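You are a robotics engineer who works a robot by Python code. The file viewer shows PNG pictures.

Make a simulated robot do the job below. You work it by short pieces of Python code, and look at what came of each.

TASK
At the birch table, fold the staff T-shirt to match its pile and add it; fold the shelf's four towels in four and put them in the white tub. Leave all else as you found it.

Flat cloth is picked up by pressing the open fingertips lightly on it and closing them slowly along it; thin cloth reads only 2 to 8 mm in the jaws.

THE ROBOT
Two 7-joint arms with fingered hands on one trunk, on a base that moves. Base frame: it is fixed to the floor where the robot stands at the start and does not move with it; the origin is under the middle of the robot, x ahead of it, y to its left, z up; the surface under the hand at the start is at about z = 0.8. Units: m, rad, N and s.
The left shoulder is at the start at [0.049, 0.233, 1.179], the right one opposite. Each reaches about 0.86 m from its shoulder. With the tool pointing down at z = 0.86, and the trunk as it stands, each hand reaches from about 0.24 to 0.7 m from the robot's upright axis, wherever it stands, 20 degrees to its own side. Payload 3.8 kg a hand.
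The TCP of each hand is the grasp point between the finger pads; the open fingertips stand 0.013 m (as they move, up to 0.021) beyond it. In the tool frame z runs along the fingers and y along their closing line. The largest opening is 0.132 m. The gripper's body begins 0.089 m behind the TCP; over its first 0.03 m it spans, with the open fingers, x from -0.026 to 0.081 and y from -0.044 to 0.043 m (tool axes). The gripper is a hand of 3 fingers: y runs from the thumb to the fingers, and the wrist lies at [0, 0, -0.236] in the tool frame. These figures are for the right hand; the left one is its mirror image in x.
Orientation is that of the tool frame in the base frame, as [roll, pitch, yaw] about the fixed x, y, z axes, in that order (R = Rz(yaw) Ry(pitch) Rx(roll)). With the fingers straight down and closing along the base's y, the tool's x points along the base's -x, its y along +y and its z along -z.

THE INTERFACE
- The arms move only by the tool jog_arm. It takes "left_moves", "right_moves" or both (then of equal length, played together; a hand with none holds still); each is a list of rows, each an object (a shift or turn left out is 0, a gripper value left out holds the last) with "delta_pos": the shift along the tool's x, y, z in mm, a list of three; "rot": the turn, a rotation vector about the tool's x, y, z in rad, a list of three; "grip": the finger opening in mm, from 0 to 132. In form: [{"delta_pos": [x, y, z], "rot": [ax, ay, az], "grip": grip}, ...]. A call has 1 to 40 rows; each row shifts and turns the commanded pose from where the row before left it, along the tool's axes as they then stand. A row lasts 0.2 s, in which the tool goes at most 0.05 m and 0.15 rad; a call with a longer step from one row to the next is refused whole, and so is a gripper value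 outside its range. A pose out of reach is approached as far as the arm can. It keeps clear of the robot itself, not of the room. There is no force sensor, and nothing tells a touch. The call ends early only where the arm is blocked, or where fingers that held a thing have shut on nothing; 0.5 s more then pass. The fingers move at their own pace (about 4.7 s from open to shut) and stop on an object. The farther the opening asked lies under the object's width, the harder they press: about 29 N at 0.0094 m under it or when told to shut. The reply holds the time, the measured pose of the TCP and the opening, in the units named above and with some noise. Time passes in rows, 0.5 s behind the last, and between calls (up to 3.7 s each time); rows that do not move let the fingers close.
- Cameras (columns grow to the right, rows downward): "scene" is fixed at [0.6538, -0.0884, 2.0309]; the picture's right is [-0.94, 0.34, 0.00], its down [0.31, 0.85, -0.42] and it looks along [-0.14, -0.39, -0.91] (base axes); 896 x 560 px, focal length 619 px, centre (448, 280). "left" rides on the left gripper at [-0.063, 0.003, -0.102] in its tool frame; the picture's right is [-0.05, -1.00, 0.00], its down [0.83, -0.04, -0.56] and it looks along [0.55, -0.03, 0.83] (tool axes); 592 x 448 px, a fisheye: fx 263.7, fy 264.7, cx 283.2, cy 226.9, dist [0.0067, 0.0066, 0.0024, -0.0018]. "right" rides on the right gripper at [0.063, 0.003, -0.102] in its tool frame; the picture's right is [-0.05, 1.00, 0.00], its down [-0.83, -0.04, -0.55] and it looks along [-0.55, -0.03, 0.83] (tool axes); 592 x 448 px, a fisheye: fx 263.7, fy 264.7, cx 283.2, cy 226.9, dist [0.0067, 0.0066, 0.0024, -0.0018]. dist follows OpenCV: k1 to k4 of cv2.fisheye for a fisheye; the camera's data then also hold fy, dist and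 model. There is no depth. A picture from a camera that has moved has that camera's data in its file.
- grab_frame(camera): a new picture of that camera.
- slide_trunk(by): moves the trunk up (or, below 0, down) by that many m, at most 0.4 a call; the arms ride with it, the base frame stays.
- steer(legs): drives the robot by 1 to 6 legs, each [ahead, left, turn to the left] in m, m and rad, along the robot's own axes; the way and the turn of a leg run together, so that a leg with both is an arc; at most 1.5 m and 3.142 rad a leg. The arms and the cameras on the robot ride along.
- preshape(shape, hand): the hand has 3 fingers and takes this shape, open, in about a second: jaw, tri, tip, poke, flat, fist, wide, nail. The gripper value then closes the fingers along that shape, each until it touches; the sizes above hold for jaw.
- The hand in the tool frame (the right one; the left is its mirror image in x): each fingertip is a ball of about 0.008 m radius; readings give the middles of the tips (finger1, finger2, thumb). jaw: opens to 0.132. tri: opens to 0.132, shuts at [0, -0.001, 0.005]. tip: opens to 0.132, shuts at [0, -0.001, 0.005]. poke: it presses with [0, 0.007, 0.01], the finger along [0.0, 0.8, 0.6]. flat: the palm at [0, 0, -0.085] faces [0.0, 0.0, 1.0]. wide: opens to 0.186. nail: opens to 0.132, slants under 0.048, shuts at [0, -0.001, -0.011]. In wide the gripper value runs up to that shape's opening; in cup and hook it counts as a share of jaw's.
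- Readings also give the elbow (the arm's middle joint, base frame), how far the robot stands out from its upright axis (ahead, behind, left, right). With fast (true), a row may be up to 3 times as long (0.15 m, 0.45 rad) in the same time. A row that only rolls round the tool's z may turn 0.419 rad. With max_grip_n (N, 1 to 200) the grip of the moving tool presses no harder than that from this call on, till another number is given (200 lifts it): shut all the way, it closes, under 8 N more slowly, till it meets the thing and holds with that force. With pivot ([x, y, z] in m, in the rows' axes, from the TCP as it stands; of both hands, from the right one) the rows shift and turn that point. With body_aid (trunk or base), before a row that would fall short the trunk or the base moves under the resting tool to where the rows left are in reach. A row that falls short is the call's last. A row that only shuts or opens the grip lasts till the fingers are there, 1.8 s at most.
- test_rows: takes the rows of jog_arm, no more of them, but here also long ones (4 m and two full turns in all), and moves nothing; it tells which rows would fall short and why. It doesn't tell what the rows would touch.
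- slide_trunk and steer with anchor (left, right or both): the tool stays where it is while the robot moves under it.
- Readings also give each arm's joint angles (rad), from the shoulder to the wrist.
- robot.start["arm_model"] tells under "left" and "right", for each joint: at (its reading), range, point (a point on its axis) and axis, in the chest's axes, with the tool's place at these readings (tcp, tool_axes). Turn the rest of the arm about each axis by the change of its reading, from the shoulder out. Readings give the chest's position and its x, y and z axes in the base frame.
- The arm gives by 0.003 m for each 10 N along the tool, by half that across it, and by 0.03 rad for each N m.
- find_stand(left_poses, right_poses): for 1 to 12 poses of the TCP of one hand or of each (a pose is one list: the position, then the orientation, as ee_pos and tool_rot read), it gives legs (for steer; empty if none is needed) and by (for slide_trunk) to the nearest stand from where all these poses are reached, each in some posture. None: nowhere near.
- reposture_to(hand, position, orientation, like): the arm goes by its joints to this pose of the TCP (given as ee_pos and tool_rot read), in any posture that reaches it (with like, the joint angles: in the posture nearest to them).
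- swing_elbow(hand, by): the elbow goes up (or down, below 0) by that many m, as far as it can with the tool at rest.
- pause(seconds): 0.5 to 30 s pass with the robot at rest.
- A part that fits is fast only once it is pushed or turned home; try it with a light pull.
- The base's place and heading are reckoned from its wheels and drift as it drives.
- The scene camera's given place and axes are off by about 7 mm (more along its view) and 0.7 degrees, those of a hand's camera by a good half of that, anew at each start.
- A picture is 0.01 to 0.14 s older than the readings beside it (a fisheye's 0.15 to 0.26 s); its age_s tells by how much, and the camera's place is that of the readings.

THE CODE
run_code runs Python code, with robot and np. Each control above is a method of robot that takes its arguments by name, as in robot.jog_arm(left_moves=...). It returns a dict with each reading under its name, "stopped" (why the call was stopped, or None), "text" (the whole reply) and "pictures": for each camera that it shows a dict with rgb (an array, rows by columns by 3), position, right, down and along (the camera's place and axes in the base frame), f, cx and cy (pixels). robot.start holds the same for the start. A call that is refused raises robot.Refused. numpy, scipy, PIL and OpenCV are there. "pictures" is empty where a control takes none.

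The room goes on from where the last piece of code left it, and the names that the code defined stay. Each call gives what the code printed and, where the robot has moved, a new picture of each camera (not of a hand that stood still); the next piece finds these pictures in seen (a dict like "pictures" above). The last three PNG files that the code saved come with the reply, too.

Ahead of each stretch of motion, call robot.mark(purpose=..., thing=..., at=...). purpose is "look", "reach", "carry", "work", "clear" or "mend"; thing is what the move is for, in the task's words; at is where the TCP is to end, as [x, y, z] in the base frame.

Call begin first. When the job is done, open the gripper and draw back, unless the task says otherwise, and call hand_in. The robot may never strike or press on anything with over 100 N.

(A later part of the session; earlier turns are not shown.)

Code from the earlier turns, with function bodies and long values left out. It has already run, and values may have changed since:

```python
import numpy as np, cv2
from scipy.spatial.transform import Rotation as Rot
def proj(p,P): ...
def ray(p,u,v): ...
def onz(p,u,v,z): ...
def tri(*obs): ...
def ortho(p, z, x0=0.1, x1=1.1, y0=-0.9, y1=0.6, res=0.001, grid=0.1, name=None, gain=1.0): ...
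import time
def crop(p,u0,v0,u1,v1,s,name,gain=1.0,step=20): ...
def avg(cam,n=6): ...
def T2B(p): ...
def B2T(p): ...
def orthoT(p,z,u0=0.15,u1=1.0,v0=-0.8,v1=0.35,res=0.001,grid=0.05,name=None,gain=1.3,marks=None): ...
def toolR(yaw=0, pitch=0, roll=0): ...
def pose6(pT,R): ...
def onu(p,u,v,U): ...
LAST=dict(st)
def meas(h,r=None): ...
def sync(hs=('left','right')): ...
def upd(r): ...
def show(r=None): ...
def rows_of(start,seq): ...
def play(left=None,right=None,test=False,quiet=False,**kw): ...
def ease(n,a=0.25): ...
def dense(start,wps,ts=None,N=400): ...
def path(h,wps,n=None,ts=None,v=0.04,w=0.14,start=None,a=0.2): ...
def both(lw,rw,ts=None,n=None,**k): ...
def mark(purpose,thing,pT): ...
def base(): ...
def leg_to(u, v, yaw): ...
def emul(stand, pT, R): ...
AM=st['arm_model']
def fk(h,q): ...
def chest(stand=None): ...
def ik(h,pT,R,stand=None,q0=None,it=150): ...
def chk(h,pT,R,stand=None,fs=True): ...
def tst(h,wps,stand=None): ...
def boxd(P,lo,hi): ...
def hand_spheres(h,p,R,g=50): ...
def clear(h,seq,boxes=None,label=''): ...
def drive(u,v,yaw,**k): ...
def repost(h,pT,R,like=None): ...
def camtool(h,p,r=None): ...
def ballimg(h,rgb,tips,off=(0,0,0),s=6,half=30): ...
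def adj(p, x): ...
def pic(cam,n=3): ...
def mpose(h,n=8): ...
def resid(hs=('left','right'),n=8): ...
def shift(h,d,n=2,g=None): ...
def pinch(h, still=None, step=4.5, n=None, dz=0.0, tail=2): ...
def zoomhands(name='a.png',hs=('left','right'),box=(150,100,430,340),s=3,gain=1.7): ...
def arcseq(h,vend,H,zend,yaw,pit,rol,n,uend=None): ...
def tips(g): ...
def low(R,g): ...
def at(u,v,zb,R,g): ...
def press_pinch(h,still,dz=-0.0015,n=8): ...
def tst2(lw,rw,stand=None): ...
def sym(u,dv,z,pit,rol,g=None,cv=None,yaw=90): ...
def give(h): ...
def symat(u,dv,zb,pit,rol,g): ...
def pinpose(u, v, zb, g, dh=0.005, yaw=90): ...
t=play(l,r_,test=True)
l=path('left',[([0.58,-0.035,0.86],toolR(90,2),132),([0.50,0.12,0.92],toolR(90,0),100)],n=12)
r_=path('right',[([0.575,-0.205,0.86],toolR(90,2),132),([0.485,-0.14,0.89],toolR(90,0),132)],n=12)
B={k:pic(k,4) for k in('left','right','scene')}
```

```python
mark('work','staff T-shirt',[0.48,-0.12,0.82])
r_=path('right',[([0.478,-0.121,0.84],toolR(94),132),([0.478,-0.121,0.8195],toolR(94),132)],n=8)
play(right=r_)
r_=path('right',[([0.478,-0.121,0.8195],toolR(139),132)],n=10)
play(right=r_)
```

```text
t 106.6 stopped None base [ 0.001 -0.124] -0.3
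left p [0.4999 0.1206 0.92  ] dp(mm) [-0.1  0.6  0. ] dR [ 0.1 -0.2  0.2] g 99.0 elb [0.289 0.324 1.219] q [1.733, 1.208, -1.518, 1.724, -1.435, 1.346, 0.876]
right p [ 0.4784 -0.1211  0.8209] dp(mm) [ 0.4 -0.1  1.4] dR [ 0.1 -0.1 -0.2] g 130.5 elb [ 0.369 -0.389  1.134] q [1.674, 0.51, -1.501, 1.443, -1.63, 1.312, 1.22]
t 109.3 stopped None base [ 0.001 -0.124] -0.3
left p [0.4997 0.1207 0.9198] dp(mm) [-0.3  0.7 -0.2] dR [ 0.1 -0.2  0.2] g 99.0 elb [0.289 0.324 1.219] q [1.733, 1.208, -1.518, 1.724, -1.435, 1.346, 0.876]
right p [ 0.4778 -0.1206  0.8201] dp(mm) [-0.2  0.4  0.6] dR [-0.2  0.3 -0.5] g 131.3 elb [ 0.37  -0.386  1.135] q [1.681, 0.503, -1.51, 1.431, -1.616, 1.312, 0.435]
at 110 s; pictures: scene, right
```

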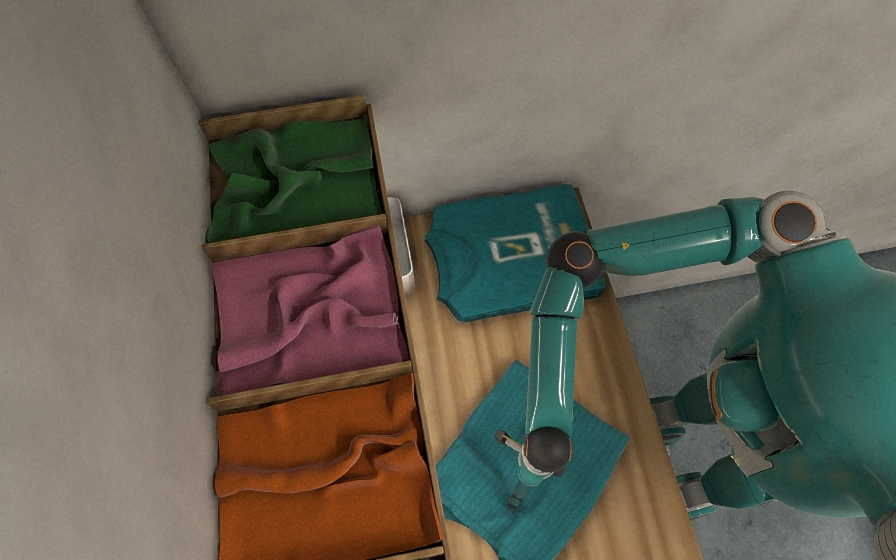

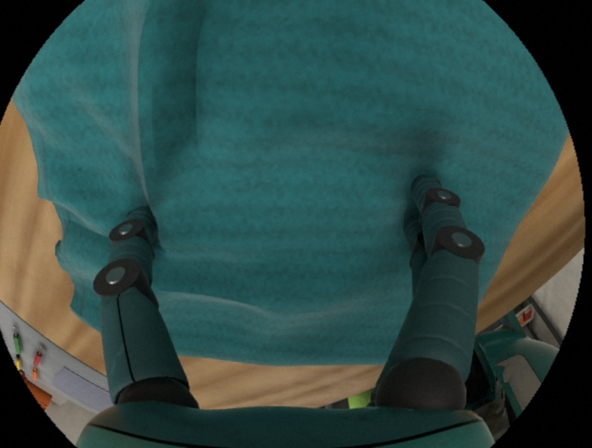

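```python
r_=path('right',[([0.474,-0.123,0.819],toolR(185),132),([0.46,-0.125,0.819],toolR(230),132),([0.432,-0.126,0.819],toolR(270),132)],n=24)
t=play(right=r_,test=True)
if 'every row' in t['text']:
    mark('work','staff T-shirt',r_[-1][0]); play(right=r_)
    B={k:pic(k,4) for k in('left','right','scene')}
    orthoT(B['scene'],0.815,0.2,0.68,-0.35,0.1,res=0.0005,name='a.png',gain=1.5)
```

```text
test 24 rows, step 1 : every row is in reach
right fingertips at the last pose, as now bent (base frame): [[0.48, -0.196, 0.812], [0.476, -0.22, 0.813], [0.331, -0.183, 0.814]]
t 114.8 stopped None base [ 0.001 -0.124] -0.3
left p [0.4997 0.1206 0.9196] dp(mm) [-0.3  0.6 -0.4] dR [ 0.1 -0.1  0.2] g 99.0 elb [0.289 0.324 1.219] q [1.733, 1.208, -1.518, 1.723, -1.435, 1.344, 0.876]
right p [ 0.433  -0.1262  0.8202] dp(mm) [ 1.  -0.2  1.2] dR [-0.1 -0.2 -0.4] g 131.5 elb [ 0.369 -0.403  1.149] q [1.709, 0.564, -1.571, 1.649, -1.641, 1.264, -1.684]
at 121 s; pictures: scene, right, a.png
```

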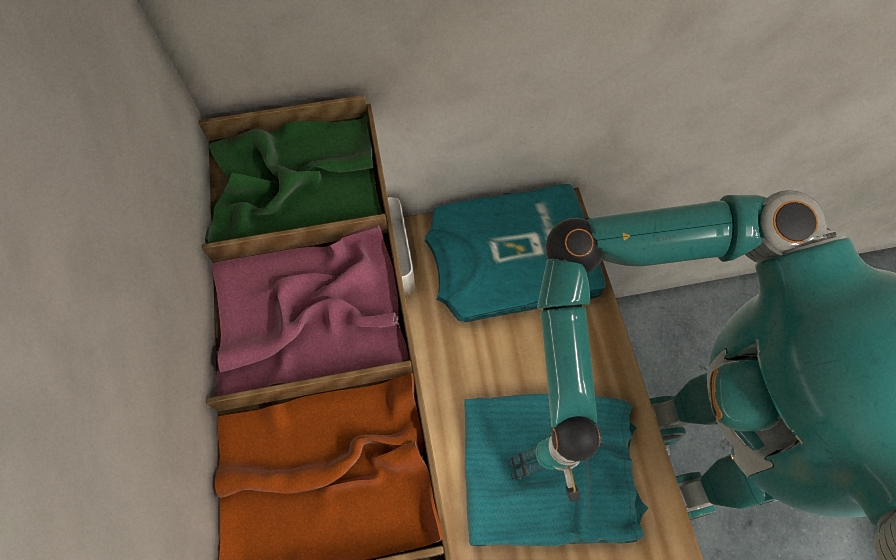

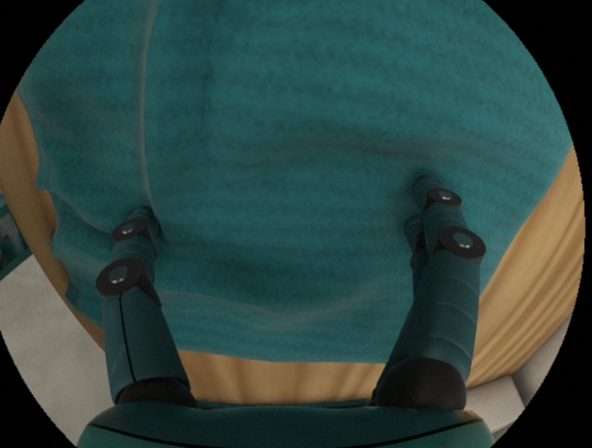

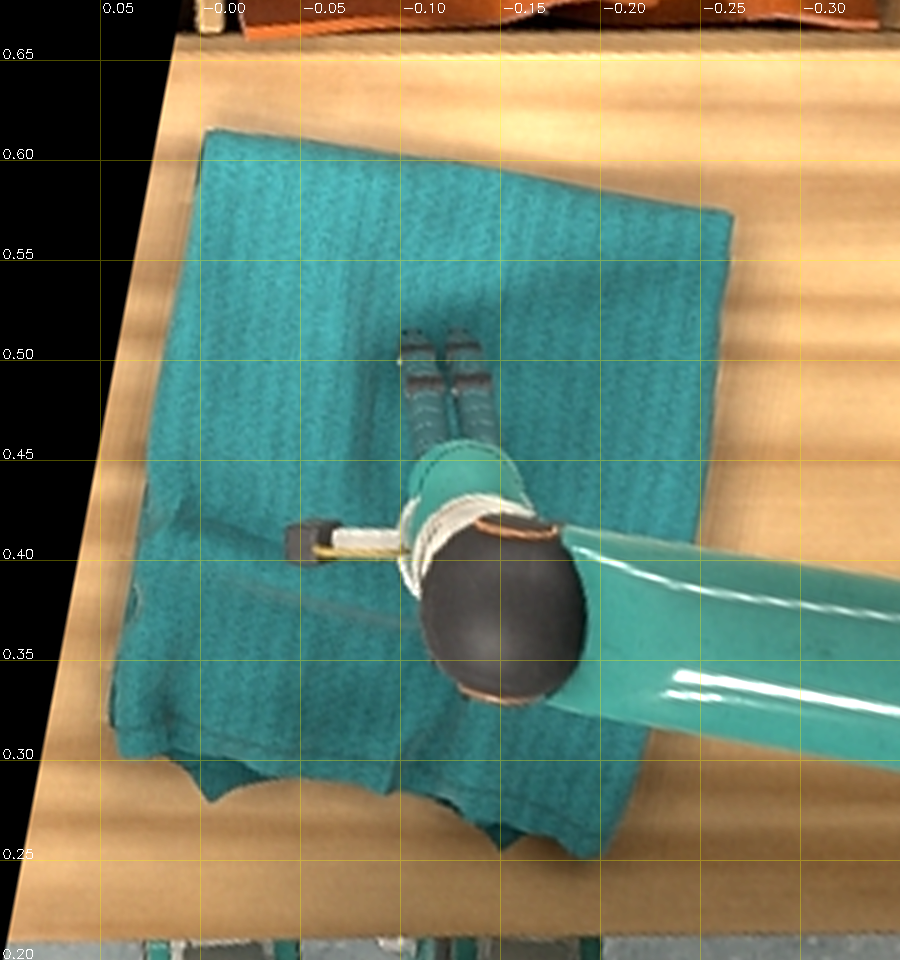

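```python
q_before=list(LAST['right_joint angles'])
r_=path('right',[([0.425,-0.13,0.819],toolR(280),132)],n=5)
play(right=r_)
def track(h,seq,stand=None,q0=None):
    q=np.array(q0 if q0 is not None else LAST[h+'_joint angles']); out=[]
    for p,R,g in seq:
        q,e,pts=ik(h,p,R,stand,q,it=40); out.append((q.copy(),e,pts))
    return out
# replay of the half fold's second part with my model
W=[sym(0.24,0.11,1.13,-33,15,0),sym(0.29,0.11,1.08,-35,10,0),sym(0.39,0.11,1.01,-33,5,0),sym(0.485,0.11,0.92,-25,2,0),sym(0.55,0.11,0.842,-20,0,0)]
s0=sym(0.225,0.11,1.19,-32,20,0)
for i,(h,q0,qe) in enumerate([('left',[1.979,1.29,-1.028,2.079,-0.41,1.606,1.342],[1.674,0.463,-1.492,0.71,-1.271,1.634,0.572]),('right',[1.709,1.115,-0.644,2.061,-0.515,1.726,1.573],[1.651,0.445,-1.417,0.693,-1.342,1.658,0.567])]):
    seq=path(h,[w[i] for w in W],start=(np.array(s0[i][0]),s0[i][1],0),v=0.03)
    o=track(h,seq,None,q0); print(h,o[-1][0].round(2),qe,o[-1][2][3].round(3))
B={k:pic(k,4) for k in('scene',)}
orthoT(B['scene'],0.812,0.2,0.68,-0.35,0.1,res=0.0005,name='a.png',gain=1.5)
```

```text
t 127.0 stopped None base [ 0.001 -0.124] -0.3
left p [0.4998 0.1207 0.9198] dp(mm) [-0.2  0.7 -0.2] dR [ 0.1 -0.2  0.2] g 99.0 elb [0.289 0.324 1.219] q [1.733, 1.208, -1.518, 1.723, -1.435, 1.344, 0.876]
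right p [ 0.4261 -0.1293  0.82  ] dp(mm) [1.1 0.7 1. ] dR [ 0.3 -0.6 -0.6] g 129.9 elb [ 0.368 -0.409  1.15 ] q [1.709, 0.583, -1.578, 1.693, -1.656, 1.251, -1.827]
left [ 1.67  0.45 -1.49  0.69 -1.27  1.64  0.56] [1.674, 0.463, -1.492, 0.71, -1.271, 1.634, 0.572] [0.372 0.118 1.129]
right [ 1.59  0.41 -1.2   0.67 -1.54  1.74  0.56] [1.651, 0.445, -1.417, 0.693, -1.342, 1.658, 0.567] [ 0.366 -0.368  1.106]
at 129 s; pictures: scene, right, a.png
```

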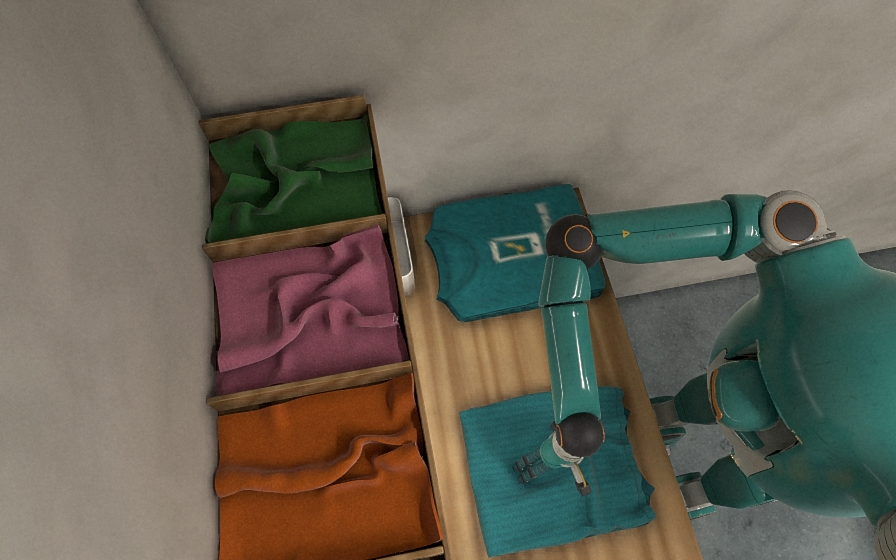

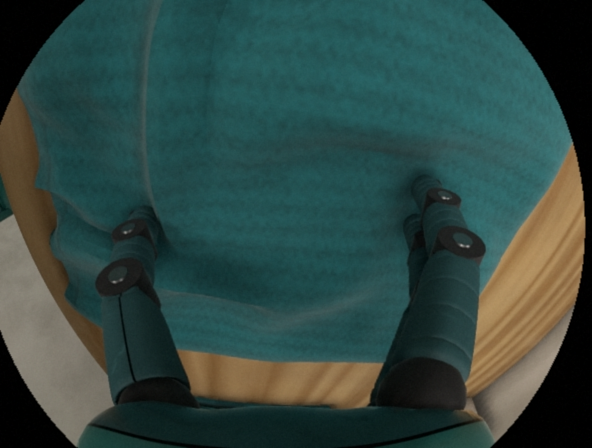

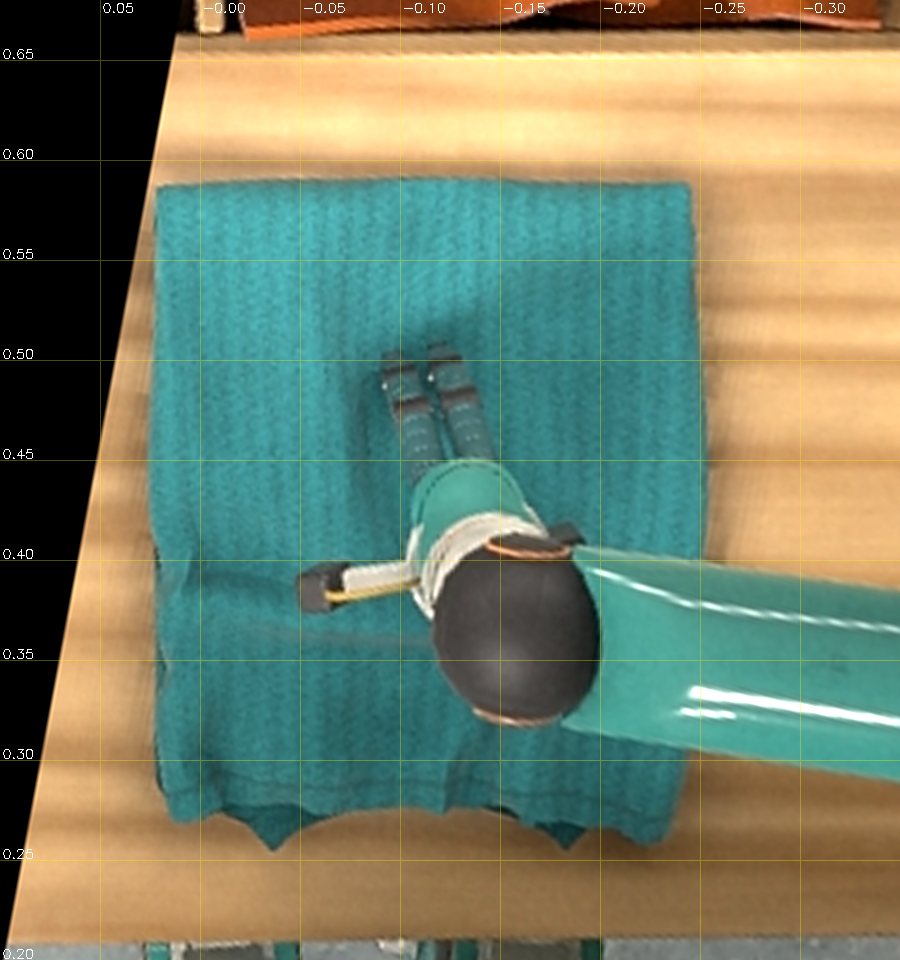

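```python
cv_=-0.119
mark('reach','staff T-shirt',[0.577,cv_-0.09,0.845])
r_=path('right',[([0.43,-0.132,0.865],toolR(279),132),([0.52,-0.19,0.88],toolR(272,-3),70),([0.575,cv_-0.09,0.85],toolR(270,-6),32)],n=18)
r_=[(p,R,g if i<3 else 32) for i,(p,R,g) in enumerate(r_)]
l=path('left',[([0.55,0.02,0.89],toolR(90,-3),32),([0.575,cv_+0.09,0.85],toolR(90,-6),32)],n=18)
l=[(p,R,32) for p,R,g in l]
t=play(l,r_,test=True)
if 'every row' in t['text']:
    play(l,r_)
    B={k:pic(k,4) for k in('left','right','scene')}
    orthoT(B['left'],0.811,0.45,0.68,-0.2,0.1,res=0.0004,name='a.png',gain=1.6)
    orthoT(B['right'],0.811,0.45,0.68,-0.35,-0.05,res=0.0004,name='b.png',gain=1.6)
```

```text
test 18 rows, step 1 : every row is in reach
left fingertips at the last pose, as now bent (base frame): [[0.507, -0.101, 0.851], [0.503, -0.125, 0.851], [0.62, -0.132, 0.84]]
right fingertips at the last pose, as now bent (base frame): [[0.606, -0.302, 0.836], [0.602, -0.325, 0.837], [0.459, -0.289, 0.852]]
t 133.9 stopped None base [ 0.001 -0.124] -0.3
left p [ 0.5755 -0.0278  0.8496] dp(mm) [ 0.5  1.2 -0.4] dR [-0.3 -0.1 -0.1] g 32.7 elb [0.371 0.154 1.151] q [1.705, 0.579, -1.511, 1.002, -1.388, 1.408, 0.754]
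right p [ 0.5745 -0.2091  0.8495] dp(mm) [-0.5 -0.1 -0.5] dR [-0.  -0.1 -0.2] g 32.6 elb [ 0.37  -0.391  1.145] q [1.702, 0.527, -1.48, 0.96, -1.415, 1.431, -2.379]
at 134 s; pictures: scene, right, left, a.png, b.png
```

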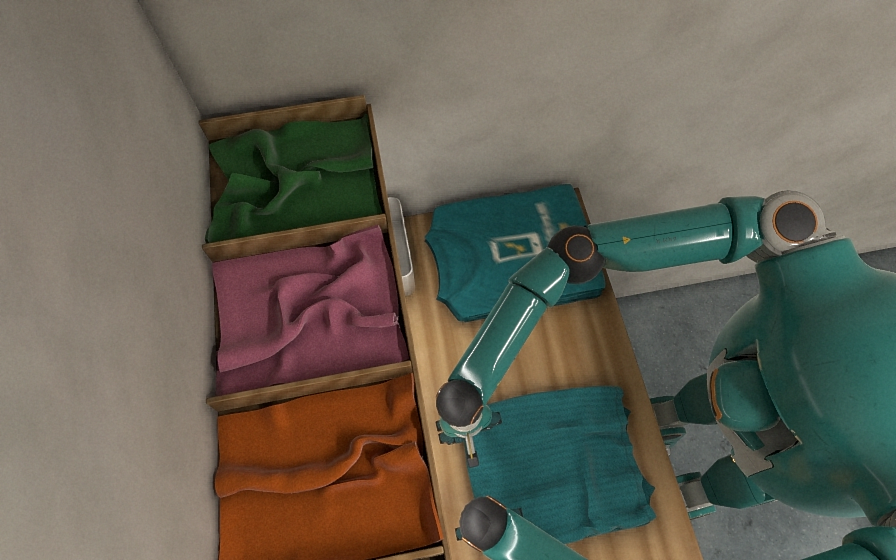

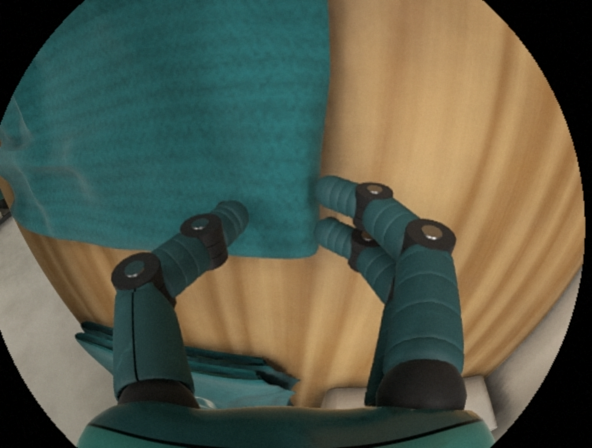

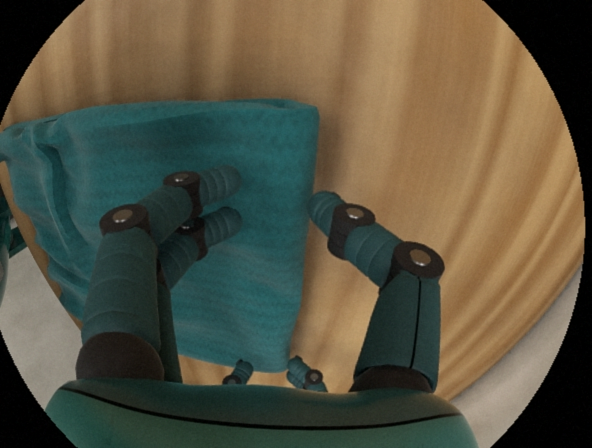

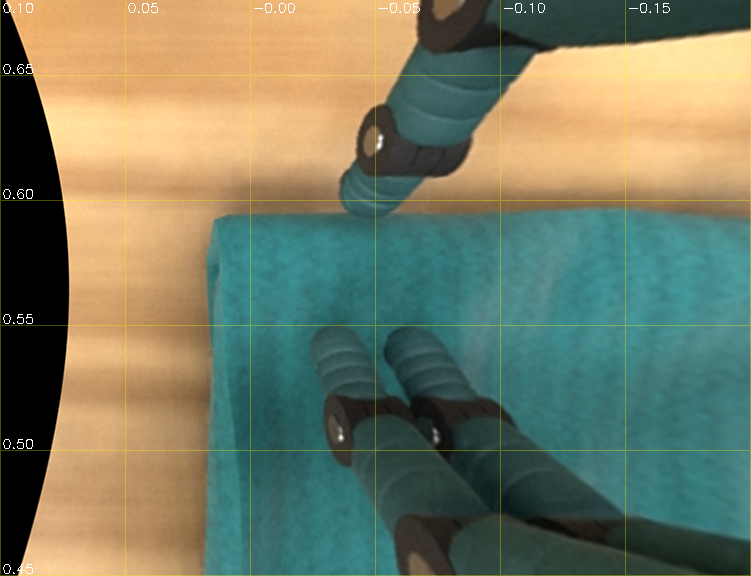

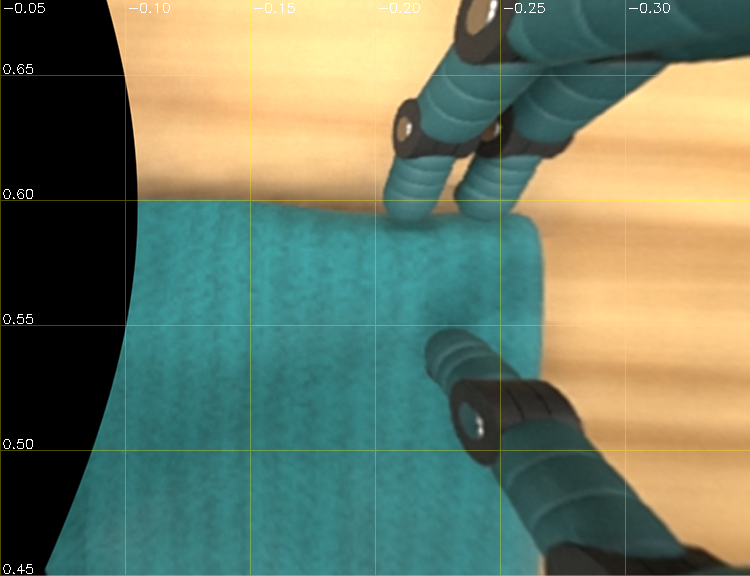

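```python
cv_=-0.12
l=path('left',[([0.582,cv_+0.095,0.83],toolR(90,-6),32),([0.582,cv_+0.095,0.8158],toolR(90,-6),32)],n=7)
r_=path('right',[([0.582,cv_-0.095,0.83],toolR(270,-6),32),([0.582,cv_-0.095,0.8158],toolR(270,-6),32)],n=7)
mark('reach','staff T-shirt',l[-1][0]); play(l,r_)
zoomhands()
```

```text
t 135.8 stopped None base [ 0.001 -0.124] -0.3
left p [ 0.5817 -0.024   0.8181] dp(mm) [-0.3  1.   2.3] dR [-0.2 -0.  -0.1] g 33.2 elb [0.371 0.142 1.13 ] q [1.658, 0.524, -1.522, 0.895, -1.401, 1.375, 0.693]
right p [ 0.5814 -0.2157  0.8166] dp(mm) [-0.6 -0.7  0.8] dR [-0.1 -0.1 -0.2] g 32.7 elb [ 0.368 -0.381  1.125] q [1.653, 0.475, -1.491, 0.852, -1.433, 1.393, -2.445]
at 137 s; pictures: scene, right, left, a.png
```

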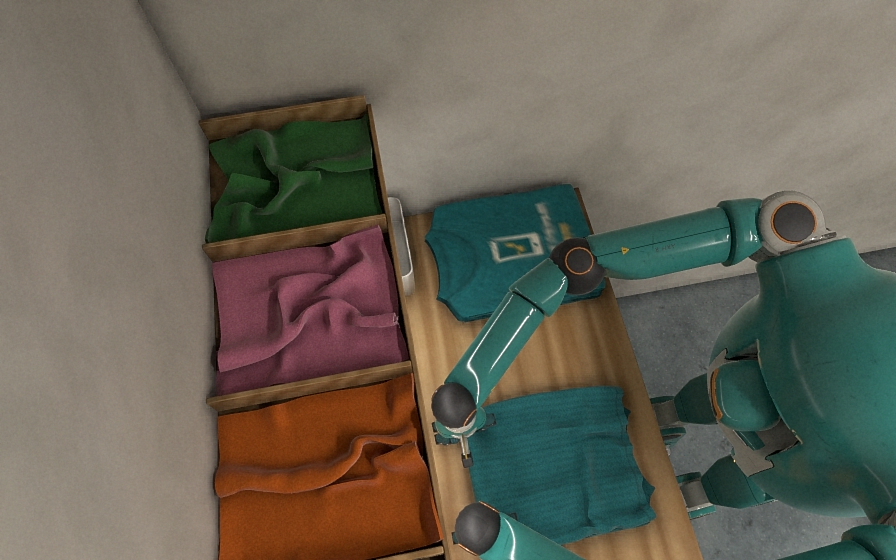

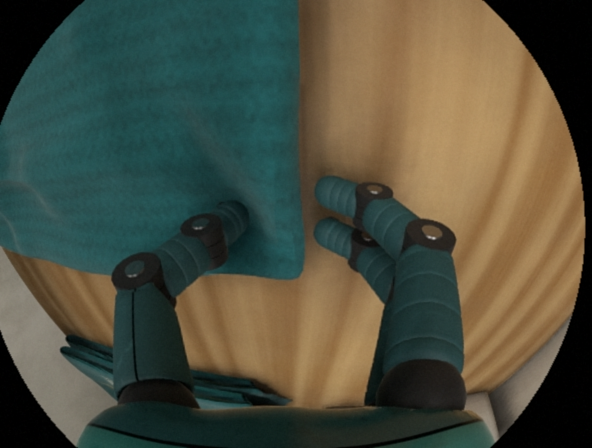

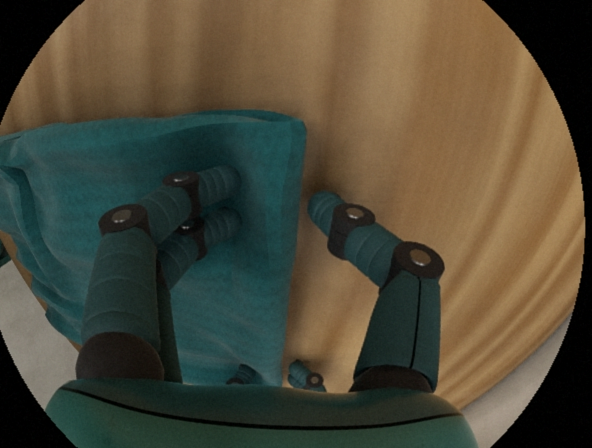

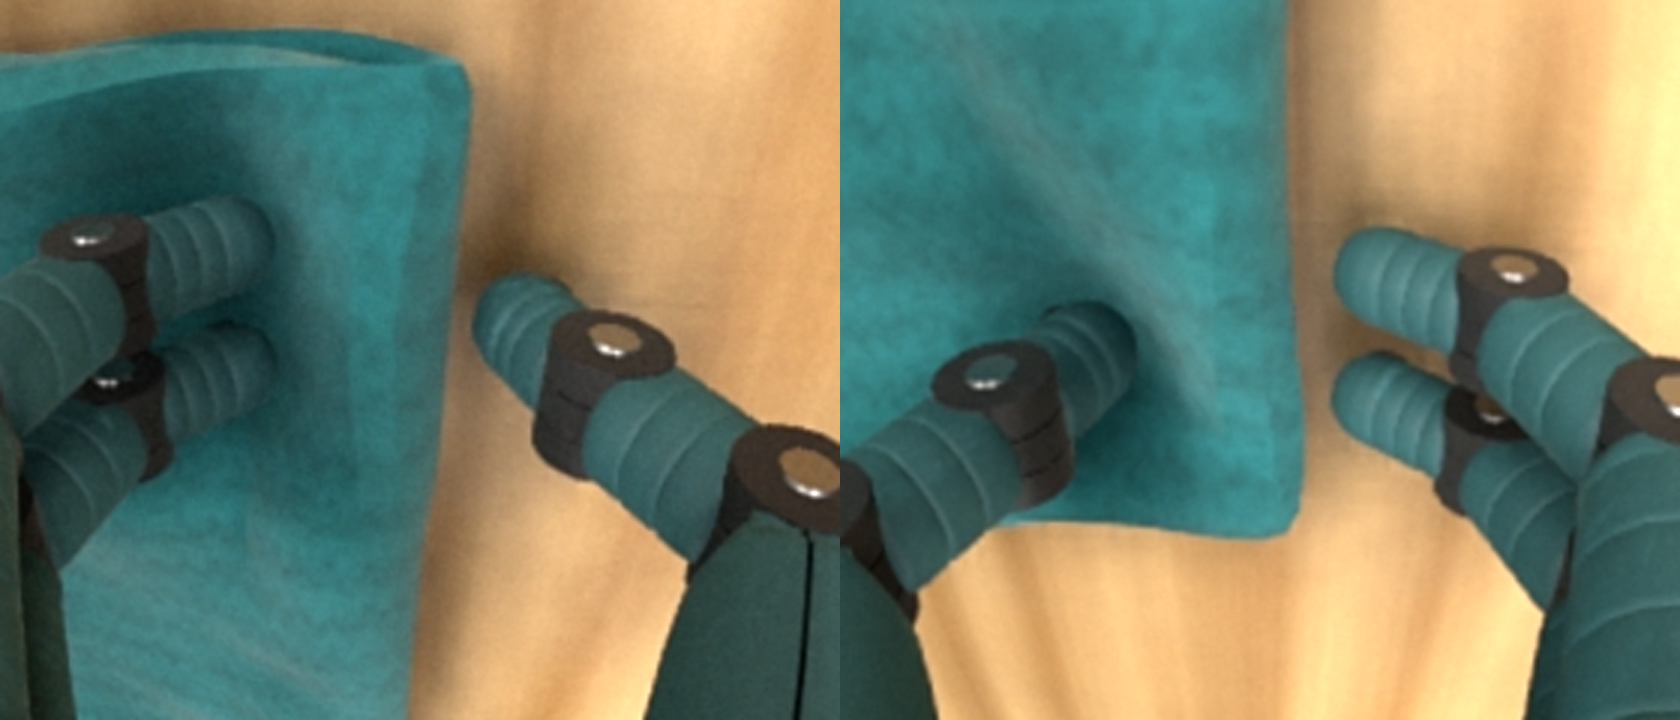

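```python
mark('work','staff T-shirt',[0.567,cv_+0.095,0.816])
l=pinch('left',+1,n=8,dz=-0.001); r_=pinch('right',-1,n=8,dz=-0.003)
play(l,r_); print(LAST['left_fingertips'],LAST['right_fingertips']); zoomhands()
```

```text
t 139.0 stopped None base [ 0.001 -0.124] -0.3
left p [ 0.5674 -0.0245  0.8188] dp(mm) [0.3 0.5 2.4] dR [-0.2 -0.1 -0.1] g 16.9 elb [0.369 0.158 1.135] q [1.658, 0.576, -1.527, 1.019, -1.414, 1.358, 0.764]
right p [ 0.5678 -0.2153  0.8157] dp(mm) [ 0.7 -0.3  1.3] dR [-0.  -0.4 -0.3] g 15.9 elb [ 0.368 -0.398  1.128] q [1.648, 0.531, -1.496, 0.981, -1.447, 1.374, -2.368]
[[-0.0122, 0.0107, 0.0031], [0.0118, 0.0116, 0.0034], [0.0002, -0.0108, 0.0001]] [[0.012, 0.0118, 0.0033], [-0.0118, 0.0125, 0.0028], [0.0001, -0.01, 0.0015]]
at 142 s; pictures: scene, right, left, a.png
```

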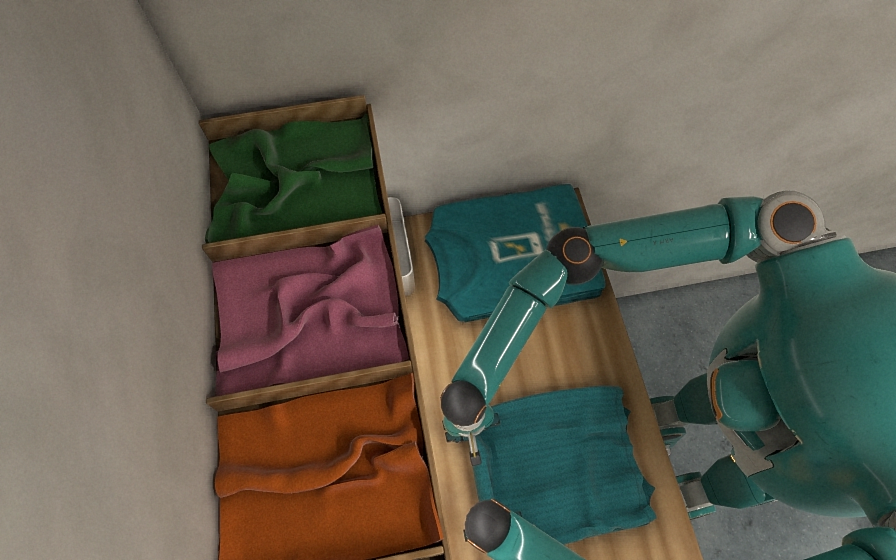

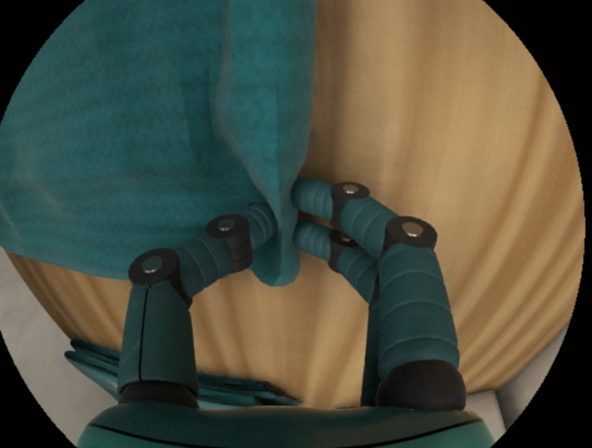

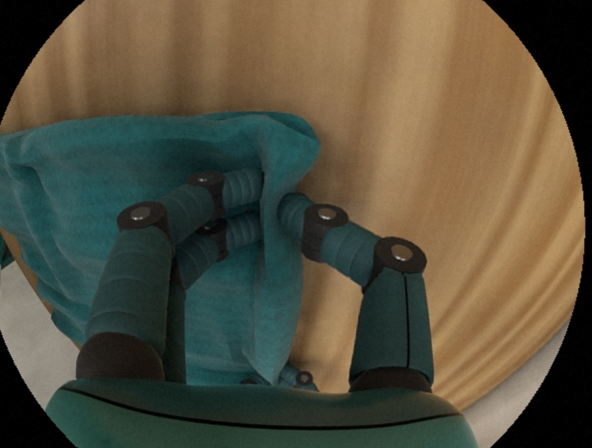

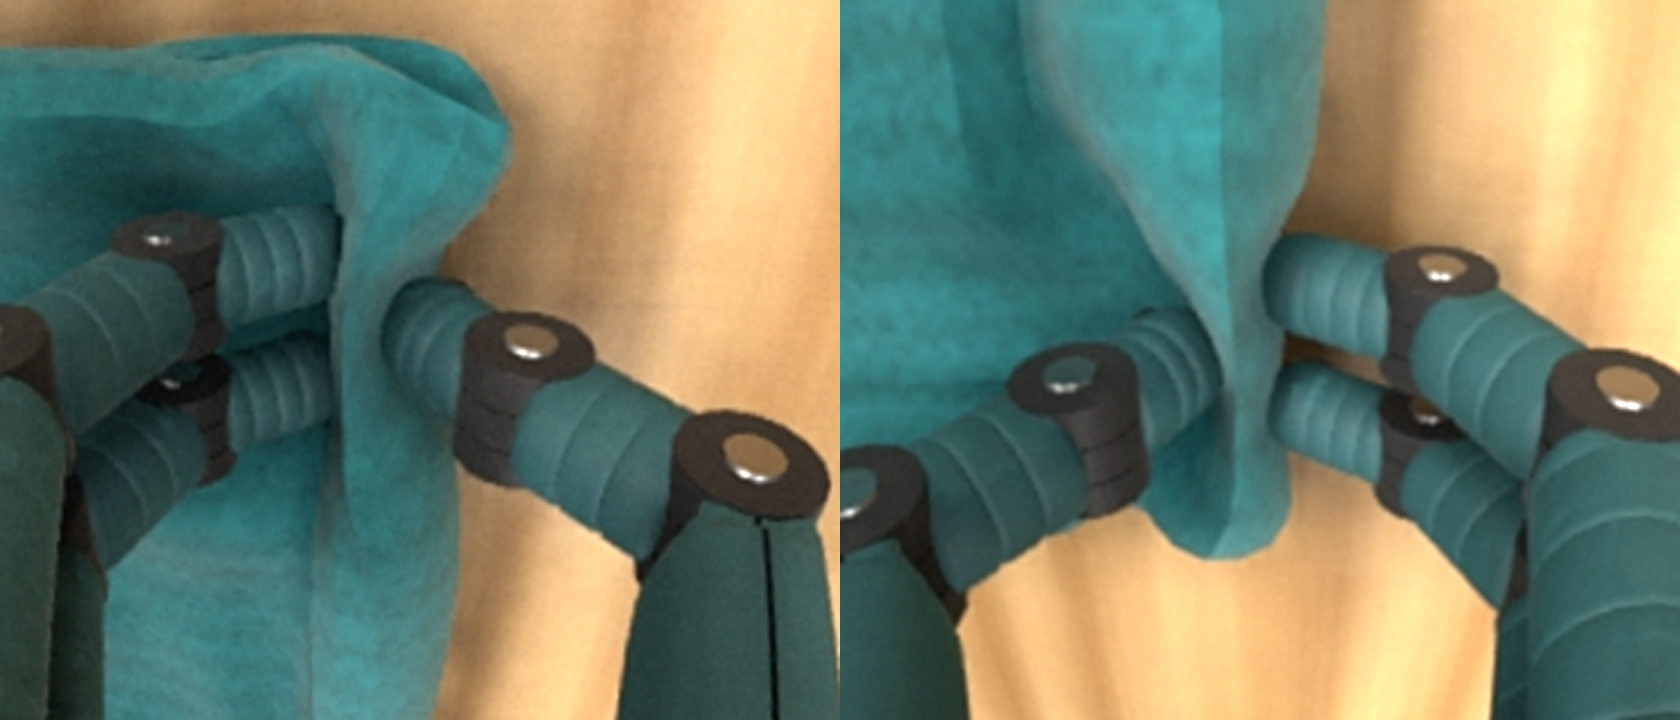

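```python
def pair(u,cv,z,pit,rl=0,rr=0,dv=0.095,g=0):
    return ([u,cv+dv,z],toolR(90,pit,rl),g),([u,cv-dv,z],toolR(270,pit,rr),g)
def rep(h,o,label=''):
    E=np.array([x[2][3] for x in o]); Wr=np.array([x[2][5] for x in o]); Q=np.array([x[0] for x in o]); rg=np.array(AM[h]['range'])
    mg=np.minimum(Q-rg[:,0],rg[:,1]-Q).min(0)
    print('  ',label,h,'maxerr',round(max(x[1] for x in o),4),'elb vmin',E[:,1].min().round(3),'zmin',E[:,2].min().round(2),'end elb',E[-1].round(2),'wr vmin',Wr[:,1].min().round(3),'margins',mg.round(2))
def moved(stand,p,R):
    b=base(); Rs=Rot.from_euler('z',stand[2]-b[2],degrees=True).as_matrix()
    return Rs@(np.asarray(p,float)-[b[0],b[1],0])+[stand[0],stand[1],0],Rs@R
PC=-0.573
Wl=[pair(0.55,cv_,0.90,5),pair(0.50,cv_,1.05,30),pair(0.48,cv_,1.21,50)]
l1,r1=both([w[0] for w in Wl],[w[1] for w in Wl])
ol=track('left',l1); or_=track('right',r1); rep('left',ol,'lift'); rep('right',or_,'lift')
for stand in [(-0.10,-0.2,-20),(-0.12,-0.25,-10),(-0.10,-0.15,-30),(-0.12,-0.3,0),(-0.12,-0.2,0)]:
    print(stand)
    W2=[pair(0.585,PC,1.2,62,-8,-12),pair(0.575,PC,1.15,62,-8,-12),pair(0.45,PC,1.06,55,-8,-12),pair(0.33,PC,0.95,50,-8,-12),pair(0.26,PC,0.86,45,-8,-12)]
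    for i,(h,s1,o1) in enumerate([('left',l1,ol),('right',r1,or_)]):
        s=(*moved(stand,s1[-1][0],s1[-1][1]),0)
        seq=path(h,[w[i] for w in W2],start=s); rep(h,track(h,seq,stand,o1[-1][0]))
```

```text
lift left maxerr 0.0002 elb vmin 0.168 zmin 1.15 end elb [0.27 0.27 1.36] wr vmin -0.025 margins [0.65 1.02 1.03 0.32 1.06 0.49 1.41]
   lift right maxerr 0.0002 elb vmin -0.513 zmin 1.14 end elb [ 0.27 -0.51  1.35] wr vmin -0.215 margins [0.68 0.97 1.07 0.34 1.05 0.46 0.68]
(-0.1, -0.2, -20)
    left maxerr 0.0003 elb vmin -0.229 zmin 1.14 end elb [ 0.25 -0.23  1.14] wr vmin -0.463 margins [0.66 0.4  0.88 0.36 0.6  0.34 0.55]
    right maxerr 0.0003 elb vmin -0.763 zmin 1.18 end elb [-0.13 -0.76  1.18] wr vmin -0.645 margins [0.69 0.98 1.07 0.3  0.02 0.48 0.06]
(-0.12, -0.25, -10)
    left maxerr 0.0002 elb vmin -0.22 zmin 1.15 end elb [ 0.23 -0.22  1.15] wr vmin -0.463 margins [0.66 0.4  0.85 0.36 0.55 0.42 0.59]
    right maxerr 0.0003 elb vmin -0.818 zmin 1.14 end elb [-0.11 -0.82  1.14] wr vmin -0.645 margins [0.69 0.87 0.99 0.15 0.02 0.48 0.36]
(-0.1, -0.15, -30)
    left maxerr 0.0003 elb vmin -0.228 zmin 1.14 end elb [ 0.25 -0.23  1.14] wr vmin -0.463 margins [0.66 0.45 0.9  0.36 0.62 0.31 0.56]
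    right maxerr 0.0545 elb vmin -0.702 zmin 1.18 end elb [-0.15 -0.7   1.18] wr vmin -0.643 margins [0.69 1.07 0.79 0.37 0.19 0.48 0.02]
(-0.12, -0.3, 0)
    left maxerr 0.0002 elb vmin -0.232 zmin 1.16 end elb [ 0.21 -0.22  1.16] wr vmin -0.463 margins [0.65 0.39 0.83 0.35 0.51 0.47 0.61]
    right maxerr 0.0088 elb vmin -0.845 zmin 0.96 end elb [-0.15 -0.8   0.96] wr vmin -0.645 margins [0.69 0.74 0.69 0.02 0.02 0.47 0.43]
(-0.12, -0.2, 0)
    left maxerr 0.0684 elb vmin -0.217 zmin 1.2 end elb [ 0.13 -0.22  1.2 ] wr vmin -0.46 margins [0.61 0.02 0.68 0.02 0.87 0.49 0.64]
    right maxerr 0.026 elb vmin -0.753 zmin 1.22 end elb [-0.12 -0.75  1.23] wr vmin -0.646 margins [0.69 0.4  0.02 0.19 0.02 0.47 0.25]
at 142 s; pictures: none, as the robot has not moved
```

```python
def swing(h,q,stand,dz,n=40):
    # move the elbow up or down by dz with the tool at rest
    pc,Rc=chest(stand); q=np.array(q,float); p,R,pts,axs=fk(h,q); pT=Rc@p+pc; RTl=Rc@R; z0=(Rc@pts[3]+pc)[2]; rg=np.array(AM[h]['range'])
    for i in range(200):
        pp,RR,pts,axs=fk(h,q); z=(Rc@pts[3]+pc)[2]
        if (z-z0-dz)*np.sign(dz)>=0: break
        J=np.vstack([np.cross(axs,pp-pts).T,axs.T]); nv=np.linalg.svd(J)[2][-1]
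        dzq=(Rc@np.cross(axs[:3],pts[3]-pts[:3]).T)[2]@nv[:3]
        if abs(dzq)<0.004: break
        q2=q+nv*np.sign(dzq*dz)*0.04
        if (q2<rg[:,0]+0.03).any() or (q2>rg[:,1]-0.03).any(): break
        q,e,_=ik(h,pT,RTl,stand,q2,it=10)
    return q
def pairy(u,cv,z,pit,yl=0,yr=0,dv=0.095,g=0):
    Z=lambda a:Rot.from_euler('z',a,degrees=True).as_matrix()
    return ([u,cv+dv,z],Z(yl)@toolR(90,pit),g),([u,cv-dv,z],Z(yr)@toolR(270,pit),g)
Wl=[pair(0.55,cv_,0.90,5),pair(0.52,cv_,1.05,35),pair(0.52,cv_,1.21,65)]
l1,r1=both([w[0] for w in Wl],[w[1] for w in Wl])
ol=track('left',l1); or_=track('right',r1); rep('right',or_,'lift')
for dz in(-0.15,-0.3):
  q1=swing('right',or_[-1][0],None,dz); print(dz,q1.round(2),(lambda pc,Rc:(Rc@fk('right',q1)[2][3]+pc).round(2))(*chest()))
  for stand in [(-0.14,-0.2,-20),(-0.14,-0.28,-10),(-0.16,-0.25,-15),(-0.16,-0.32,-5)]:
    print(stand)
    W2=[pairy(0.585,PC,1.2,72,-12,-15),pairy(0.575,PC,1.15,70,-12,-15),pairy(0.45,PC,1.06,60,-12,-15),pairy(0.33,PC,0.95,50,-12,-15),pairy(0.26,PC,0.86,42,-12,-15)]
    for i,(h,s1,q_) in enumerate([('left',l1,ol[-1][0]),('right',r1,q1)]):
        if i==0 and dz<-0.2: continue
        s=(*moved(stand,s1[-1][0],s1[-1][1]),0)
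        seq=path(h,[w[i] for w in W2],start=s); rep(h,track(h,seq,stand,q_))
```

```text
lift right maxerr 0.0002 elb vmin -0.512 zmin 1.14 end elb [ 0.28 -0.51  1.34] wr vmin -0.215 margins [0.74 0.97 1.07 0.27 0.67 0.48 0.68]
-0.15 [ 1.66  0.81 -0.72  2.23 -2.48  1.96 -1.85] [ 0.35 -0.48  1.19]
(-0.14, -0.2, -20)
    left maxerr 0.0003 elb vmin -0.196 zmin 1.14 end elb [ 0.24 -0.2   1.14] wr vmin -0.445 margins [0.72 0.52 0.94 0.29 0.44 0.43 0.93]
    right maxerr 0.0003 elb vmin -0.754 zmin 1.08 end elb [-0.16 -0.75  1.08] wr vmin -0.627 margins [1.29 1.11 1.79 0.32 0.3  0.09 0.44]
(-0.14, -0.28, -10)
    left maxerr 0.0003 elb vmin -0.199 zmin 1.14 end elb [ 0.24 -0.2   1.14] wr vmin -0.445 margins [0.72 0.57 0.91 0.29 0.42 0.45 0.91]
    right maxerr 0.0003 elb vmin -0.838 zmin 1.09 end elb [-0.1  -0.84  1.09] wr vmin -0.627 margins [1.32 1.18 1.83 0.18 0.18 0.09 0.7 ]
(-0.16, -0.25, -15)
    left maxerr 0.0003 elb vmin -0.194 zmin 1.14 end elb [ 0.23 -0.19  1.14] wr vmin -0.445 margins [0.72 0.6  0.92 0.29 0.43 0.47 0.94]
    right maxerr 0.0003 elb vmin -0.802 zmin 1.07 end elb [-0.13 -0.8   1.07] wr vmin -0.627 margins [1.31 1.16 1.79 0.32 0.25 0.09 0.58]
(-0.16, -0.32, -5)
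    left maxerr 0.0002 elb vmin -0.19 zmin 1.14 end elb [ 0.22 -0.19  1.14] wr vmin -0.445 margins [0.72 0.62 0.9  0.29 0.43 0.51 0.97]
    right maxerr 0.0002 elb vmin -0.869 zmin 1.08 end elb [-0.06 -0.87  1.08] wr vmin -0.627 margins [1.32 1.22 1.82 0.13 0.14 0.09 0.75]
-0.3 [ 1.65  0.8  -0.7   2.22 -2.49  1.97 -1.87] [ 0.35 -0.48  1.18]
(-0.14, -0.2, -20)
    right maxerr 0.0003 elb vmin -0.753 zmin 1.07 end elb [-0.16 -0.75  1.07] wr vmin -0.627 margins [1.3  1.11 1.81 0.32 0.29 0.08 0.43]
(-0.14, -0.28, -10)
    right maxerr 0.0003 elb vmin -0.837 zmin 1.08 end elb [-0.1  -0.84  1.08] wr vmin -0.627 margins [1.33 1.2  1.85 0.18 0.19 0.08 0.68]
(-0.16, -0.25, -15)
    right maxerr 0.0003 elb vmin -0.801 zmin 1.07 end elb [-0.13 -0.8   1.07] wr vmin -0.627 margins [1.33 1.15 1.81 0.32 0.24 0.08 0.56]
(-0.16, -0.32, -5)
    right maxerr 0.0002 elb vmin -0.868 zmin 1.07 end elb [-0.07 -0.87  1.07] wr vmin -0.627 margins [1.33 1.22 1.85 0.13 0.14 0.07 0.73]
at 142 s; pictures: none, as the robot has not moved
```

```python
import itertools
def evalp(h,o):
    E=np.array([x[2][3] for x in o]); Q=np.array([x[0] for x in o]); rg=np.array(AM[h]['range'])
    return max(x[1] for x in o),E[:,1].min(),np.minimum(Q-rg[:,0],rg[:,1]-Q).min(0)
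res=[]
qups={dz:(swing('right',or_[-1][0],None,dz) if dz else or_[-1][0]) for dz in(0,0.06,0.12)}
for dz,q in qups.items(): print(dz,q.round(2),(lambda pc,Rc:(Rc@fk('right',q)[2][3]+pc).round(2))(*chest()))
t0=time.time()
for su,sv,sy,yr,pe,dz in itertools.product([-0.12,-0.18],[-0.08,-0.16],[-20,-32],[-15,-25],[30,45],[0,0.12]):
    stand=(su,sv,sy)
    W2=[pairy(0.585,PC,1.2,75,yr,yr),pairy(0.575,PC,1.15,72,yr,yr),pairy(0.45,PC,1.06,60,yr,yr),pairy(0.33,PC,0.95,(60+pe)/2,yr,yr),pairy(0.26,PC,0.86,pe,yr,yr)]
    s=(*moved(stand,r1[-1][0],r1[-1][1]),0)
    seq=path('right',[w[1] for w in W2],start=s,v=0.1,w=0.3); e,ev,mg=evalp('right',track('right',seq,stand,qups[dz]))
    res.append((round(ev,3),round(e,4),mg.min().round(2),int(mg.argmin())+1,stand,yr,pe,dz))
for x in sorted(res,reverse=True)[:40]: print(x)
print(time.time()-t0)
```

```text
0 [ 2.23  1.09 -1.42  2.24 -2.2   1.53 -1.44] [ 0.28 -0.51  1.34]
0.06 [ 2.55  1.08 -1.79  2.24 -2.13  1.31 -1.29] [ 0.25 -0.49  1.4 ]
0.12 [ 2.88  0.95 -2.2   2.23 -2.09  1.04 -1.11] [ 0.19 -0.45  1.46]
(np.float64(-0.539), np.float64(0.1574), np.float64(0.02), 4, (-0.18, -0.16, -32), -25, 45, 0.12)
(np.float64(-0.539), np.float64(0.1187), np.float64(0.02), 4, (-0.18, -0.16, -32), -25, 30, 0.12)
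(np.float64(-0.549), np.float64(0.199), np.float64(0.02), 4, (-0.18, -0.16, -20), -25, 45, 0.12)
(np.float64(-0.549), np.float64(0.1589), np.float64(0.02), 4, (-0.18, -0.16, -20), -25, 30, 0.12)
(np.float64(-0.582), np.float64(0.0359), np.float64(0.02), 7, (-0.12, -0.08, -32), -25, 30, 0.12)
(np.float64(-0.583), np.float64(0.0439), np.float64(0.03), 3, (-0.18, -0.08, -20), -25, 30, 0)
(np.float64(-0.586), np.float64(0.0374), np.float64(0.09), 7, (-0.12, -0.08, -32), -25, 30, 0)
(np.float64(-0.587), np.float64(0.0961), np.float64(0.02), 7, (-0.18, -0.08, -32), -25, 30, 0.12)
(np.float64(-0.587), np.float64(0.0879), np.float64(0.02), 7, (-0.18, -0.08, -32), -25, 30, 0)
(np.float64(-0.592), np.float64(0.0502), np.float64(0.14), 1, (-0.18, -0.08, -20), -25, 30, 0.12)
(np.float64(-0.601), np.float64(0.0813), np.float64(0.02), 7, (-0.18, -0.08, -32), -15, 30, 0)
(np.float64(-0.601), np.float64(0.0787), np.float64(0.02), 7, (-0.18, -0.08, -32), -15, 30, 0.12)
(np.float64(-0.603), np.float64(0.0961), np.float64(0.02), 7, (-0.18, -0.08, -32), -25, 45, 0.12)
(np.float64(-0.603), np.float64(0.0879), np.float64(0.02), 7, (-0.18, -0.08, -32), -25, 45, 0)
(np.float64(-0.605), np.float64(0.0002), np.float64(0.02), 3, (-0.12, -0.08, -20), -25, 30, 0.12)
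(np.float64(-0.614), np.float64(0.0359), np.float64(0.02), 7, (-0.12, -0.08, -32), -25, 45, 0.12)
(np.float64(-0.614), np.float64(0.0117), np.float64(0.02), 3, (-0.12, -0.08, -20), -15, 30, 0.12)
(np.float64(-0.615), np.float64(0.0813), np.float64(0.02), 7, (-0.18, -0.08, -32), -15, 45, 0)
(np.float64(-0.615), np.float64(0.0787), np.float64(0.02), 7, (-0.18, -0.08, -32), -15, 45, 0.12)
(np.float64(-0.615), np.float64(0.0374), np.float64(0.09), 7, (-0.12, -0.08, -32), -25, 45, 0)
(np.float64(-0.617), np.float64(0.0313), np.float64(0.02), 7, (-0.12, -0.08, -32), -15, 30, 0.12)
(np.float64(-0.617), np.float64(0.0313), np.float64(0.02), 7, (-0.12, -0.08, -32), -15, 30, 0)
(np.float64(-0.618), np.float64(0.0439), np.float64(0.18), 5, (-0.18, -0.08, -20), -25, 45, 0)
(np.float64(-0.621), np.float64(0.0502), np.float64(0.14), 1, (-0.18, -0.08, -20), -25, 45, 0.12)
(np.float64(-0.622), np.float64(0.0397), np.float64(0.02), 3, (-0.12, -0.08, -20), -15, 45, 0.12)
(np.float64(-0.625), np.float64(0.0002), np.float64(0.02), 3, (-0.12, -0.16, -32), -25, 30, 0.12)
(np.float64(-0.627), np.float64(0.0336), np.float64(0.02), 7, (-0.18, -0.08, -20), -15, 30, 0.12)
(np.float64(-0.627), np.float64(0.0336), np.float64(0.02), 7, (-0.18, -0.08, -20), -15, 30, 0)
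(np.float64(-0.627), np.float64(0.0313), np.float64(0.02), 7, (-0.12, -0.08, -32), -15, 45, 0.12)
(np.float64(-0.627), np.float64(0.0313), np.float64(0.02), 7, (-0.12, -0.08, -32), -15, 45, 0)
(np.float64(-0.63), np.float64(0.0003), np.float64(0.02), 5, (-0.12, -0.08, -20), -25, 45, 0.12)
(np.float64(-0.632), np.float64(0.199), np.float64(0.02), 4, (-0.18, -0.16, -20), -25, 45, 0)
(np.float64(-0.632), np.float64(0.1589), np.float64(0.02), 4, (-0.18, -0.16, -20), -25, 30, 0)
(np.float64(-0.635), np.float64(0.0003), np.float64(0.23), 7, (-0.12, -0.08, -20), -15, 30, 0)
(np.float64(-0.636), np.float64(0.0003), np.float64(0.34), 4, (-0.12, -0.08, -20), -25, 30, 0)
(np.float64(-0.637), np.float64(0.0867), np.float64(0.05), 3, (-0.18, -0.16, -32), -25, 30, 0)
(np.float64(-0.637), np.float64(0.0336), np.float64(0.02), 7, (-0.18, -0.08, -20), -15, 45, 0.12)
(np.float64(-0.637), np.float64(0.0336), np.float64(0.02), 7, (-0.18, -0.08, -20), -15, 45, 0)
(np.float64(-0.641), np.float64(0.0003), np.float64(0.21), 5, (-0.12, -0.08, -20), -25, 45, 0)
(np.float64(-0.642), np.float64(0.0003), np.float64(0.23), 7, (-0.12, -0.08, -20), -15, 45, 0)
3.4135525226593018
at 142 s; pictures: none, as the robot has not moved
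```

```python
Wl=[pair(0.55,cv_,0.88,3),pair(0.49,cv_,1.02,28),pair(0.48,cv_,1.13,50),pair(0.52,cv_,1.21,60)]
l1,r1=both([w[0] for w in Wl],[w[1] for w in Wl],v=0.03)
t=play(l1,r1,test=True)
if 'every row' in t['text']:
    mark('carry','staff T-shirt',l1[-1][0]); play(l1,r1)
```

```text
test 19 rows, step 1 : every row is in reach
left fingertips at the last pose, as now bent (base frame): [[0.508, -0.097, 1.199], [0.504, -0.121, 1.199], [0.514, -0.11, 1.219]]
right fingertips at the last pose, as now bent (base frame): [[0.486, -0.288, 1.218], [0.482, -0.311, 1.218], [0.472, -0.297, 1.2]]
t 146.5 stopped None base [ 0.001 -0.124] -0.3
left p [ 0.52   -0.0239  1.2108] dp(mm) [-0.   1.1  0.8] dR [ 0.1  0.2 -0. ] g 12.1 elb [0.277 0.272 1.342] q [2.267, 1.141, -1.419, 2.208, -2.059, 1.485, 1.627]
right p [ 0.5187 -0.2151  1.2088] dp(mm) [-1.3 -0.1 -1.2] dR [ 0.2 -0.3 -0.3] g 12.8 elb [ 0.282 -0.512  1.34 ] q [2.257, 1.093, -1.405, 2.196, -2.08, 1.508, -1.487]
at 147 s; pictures: scene, right, left
```

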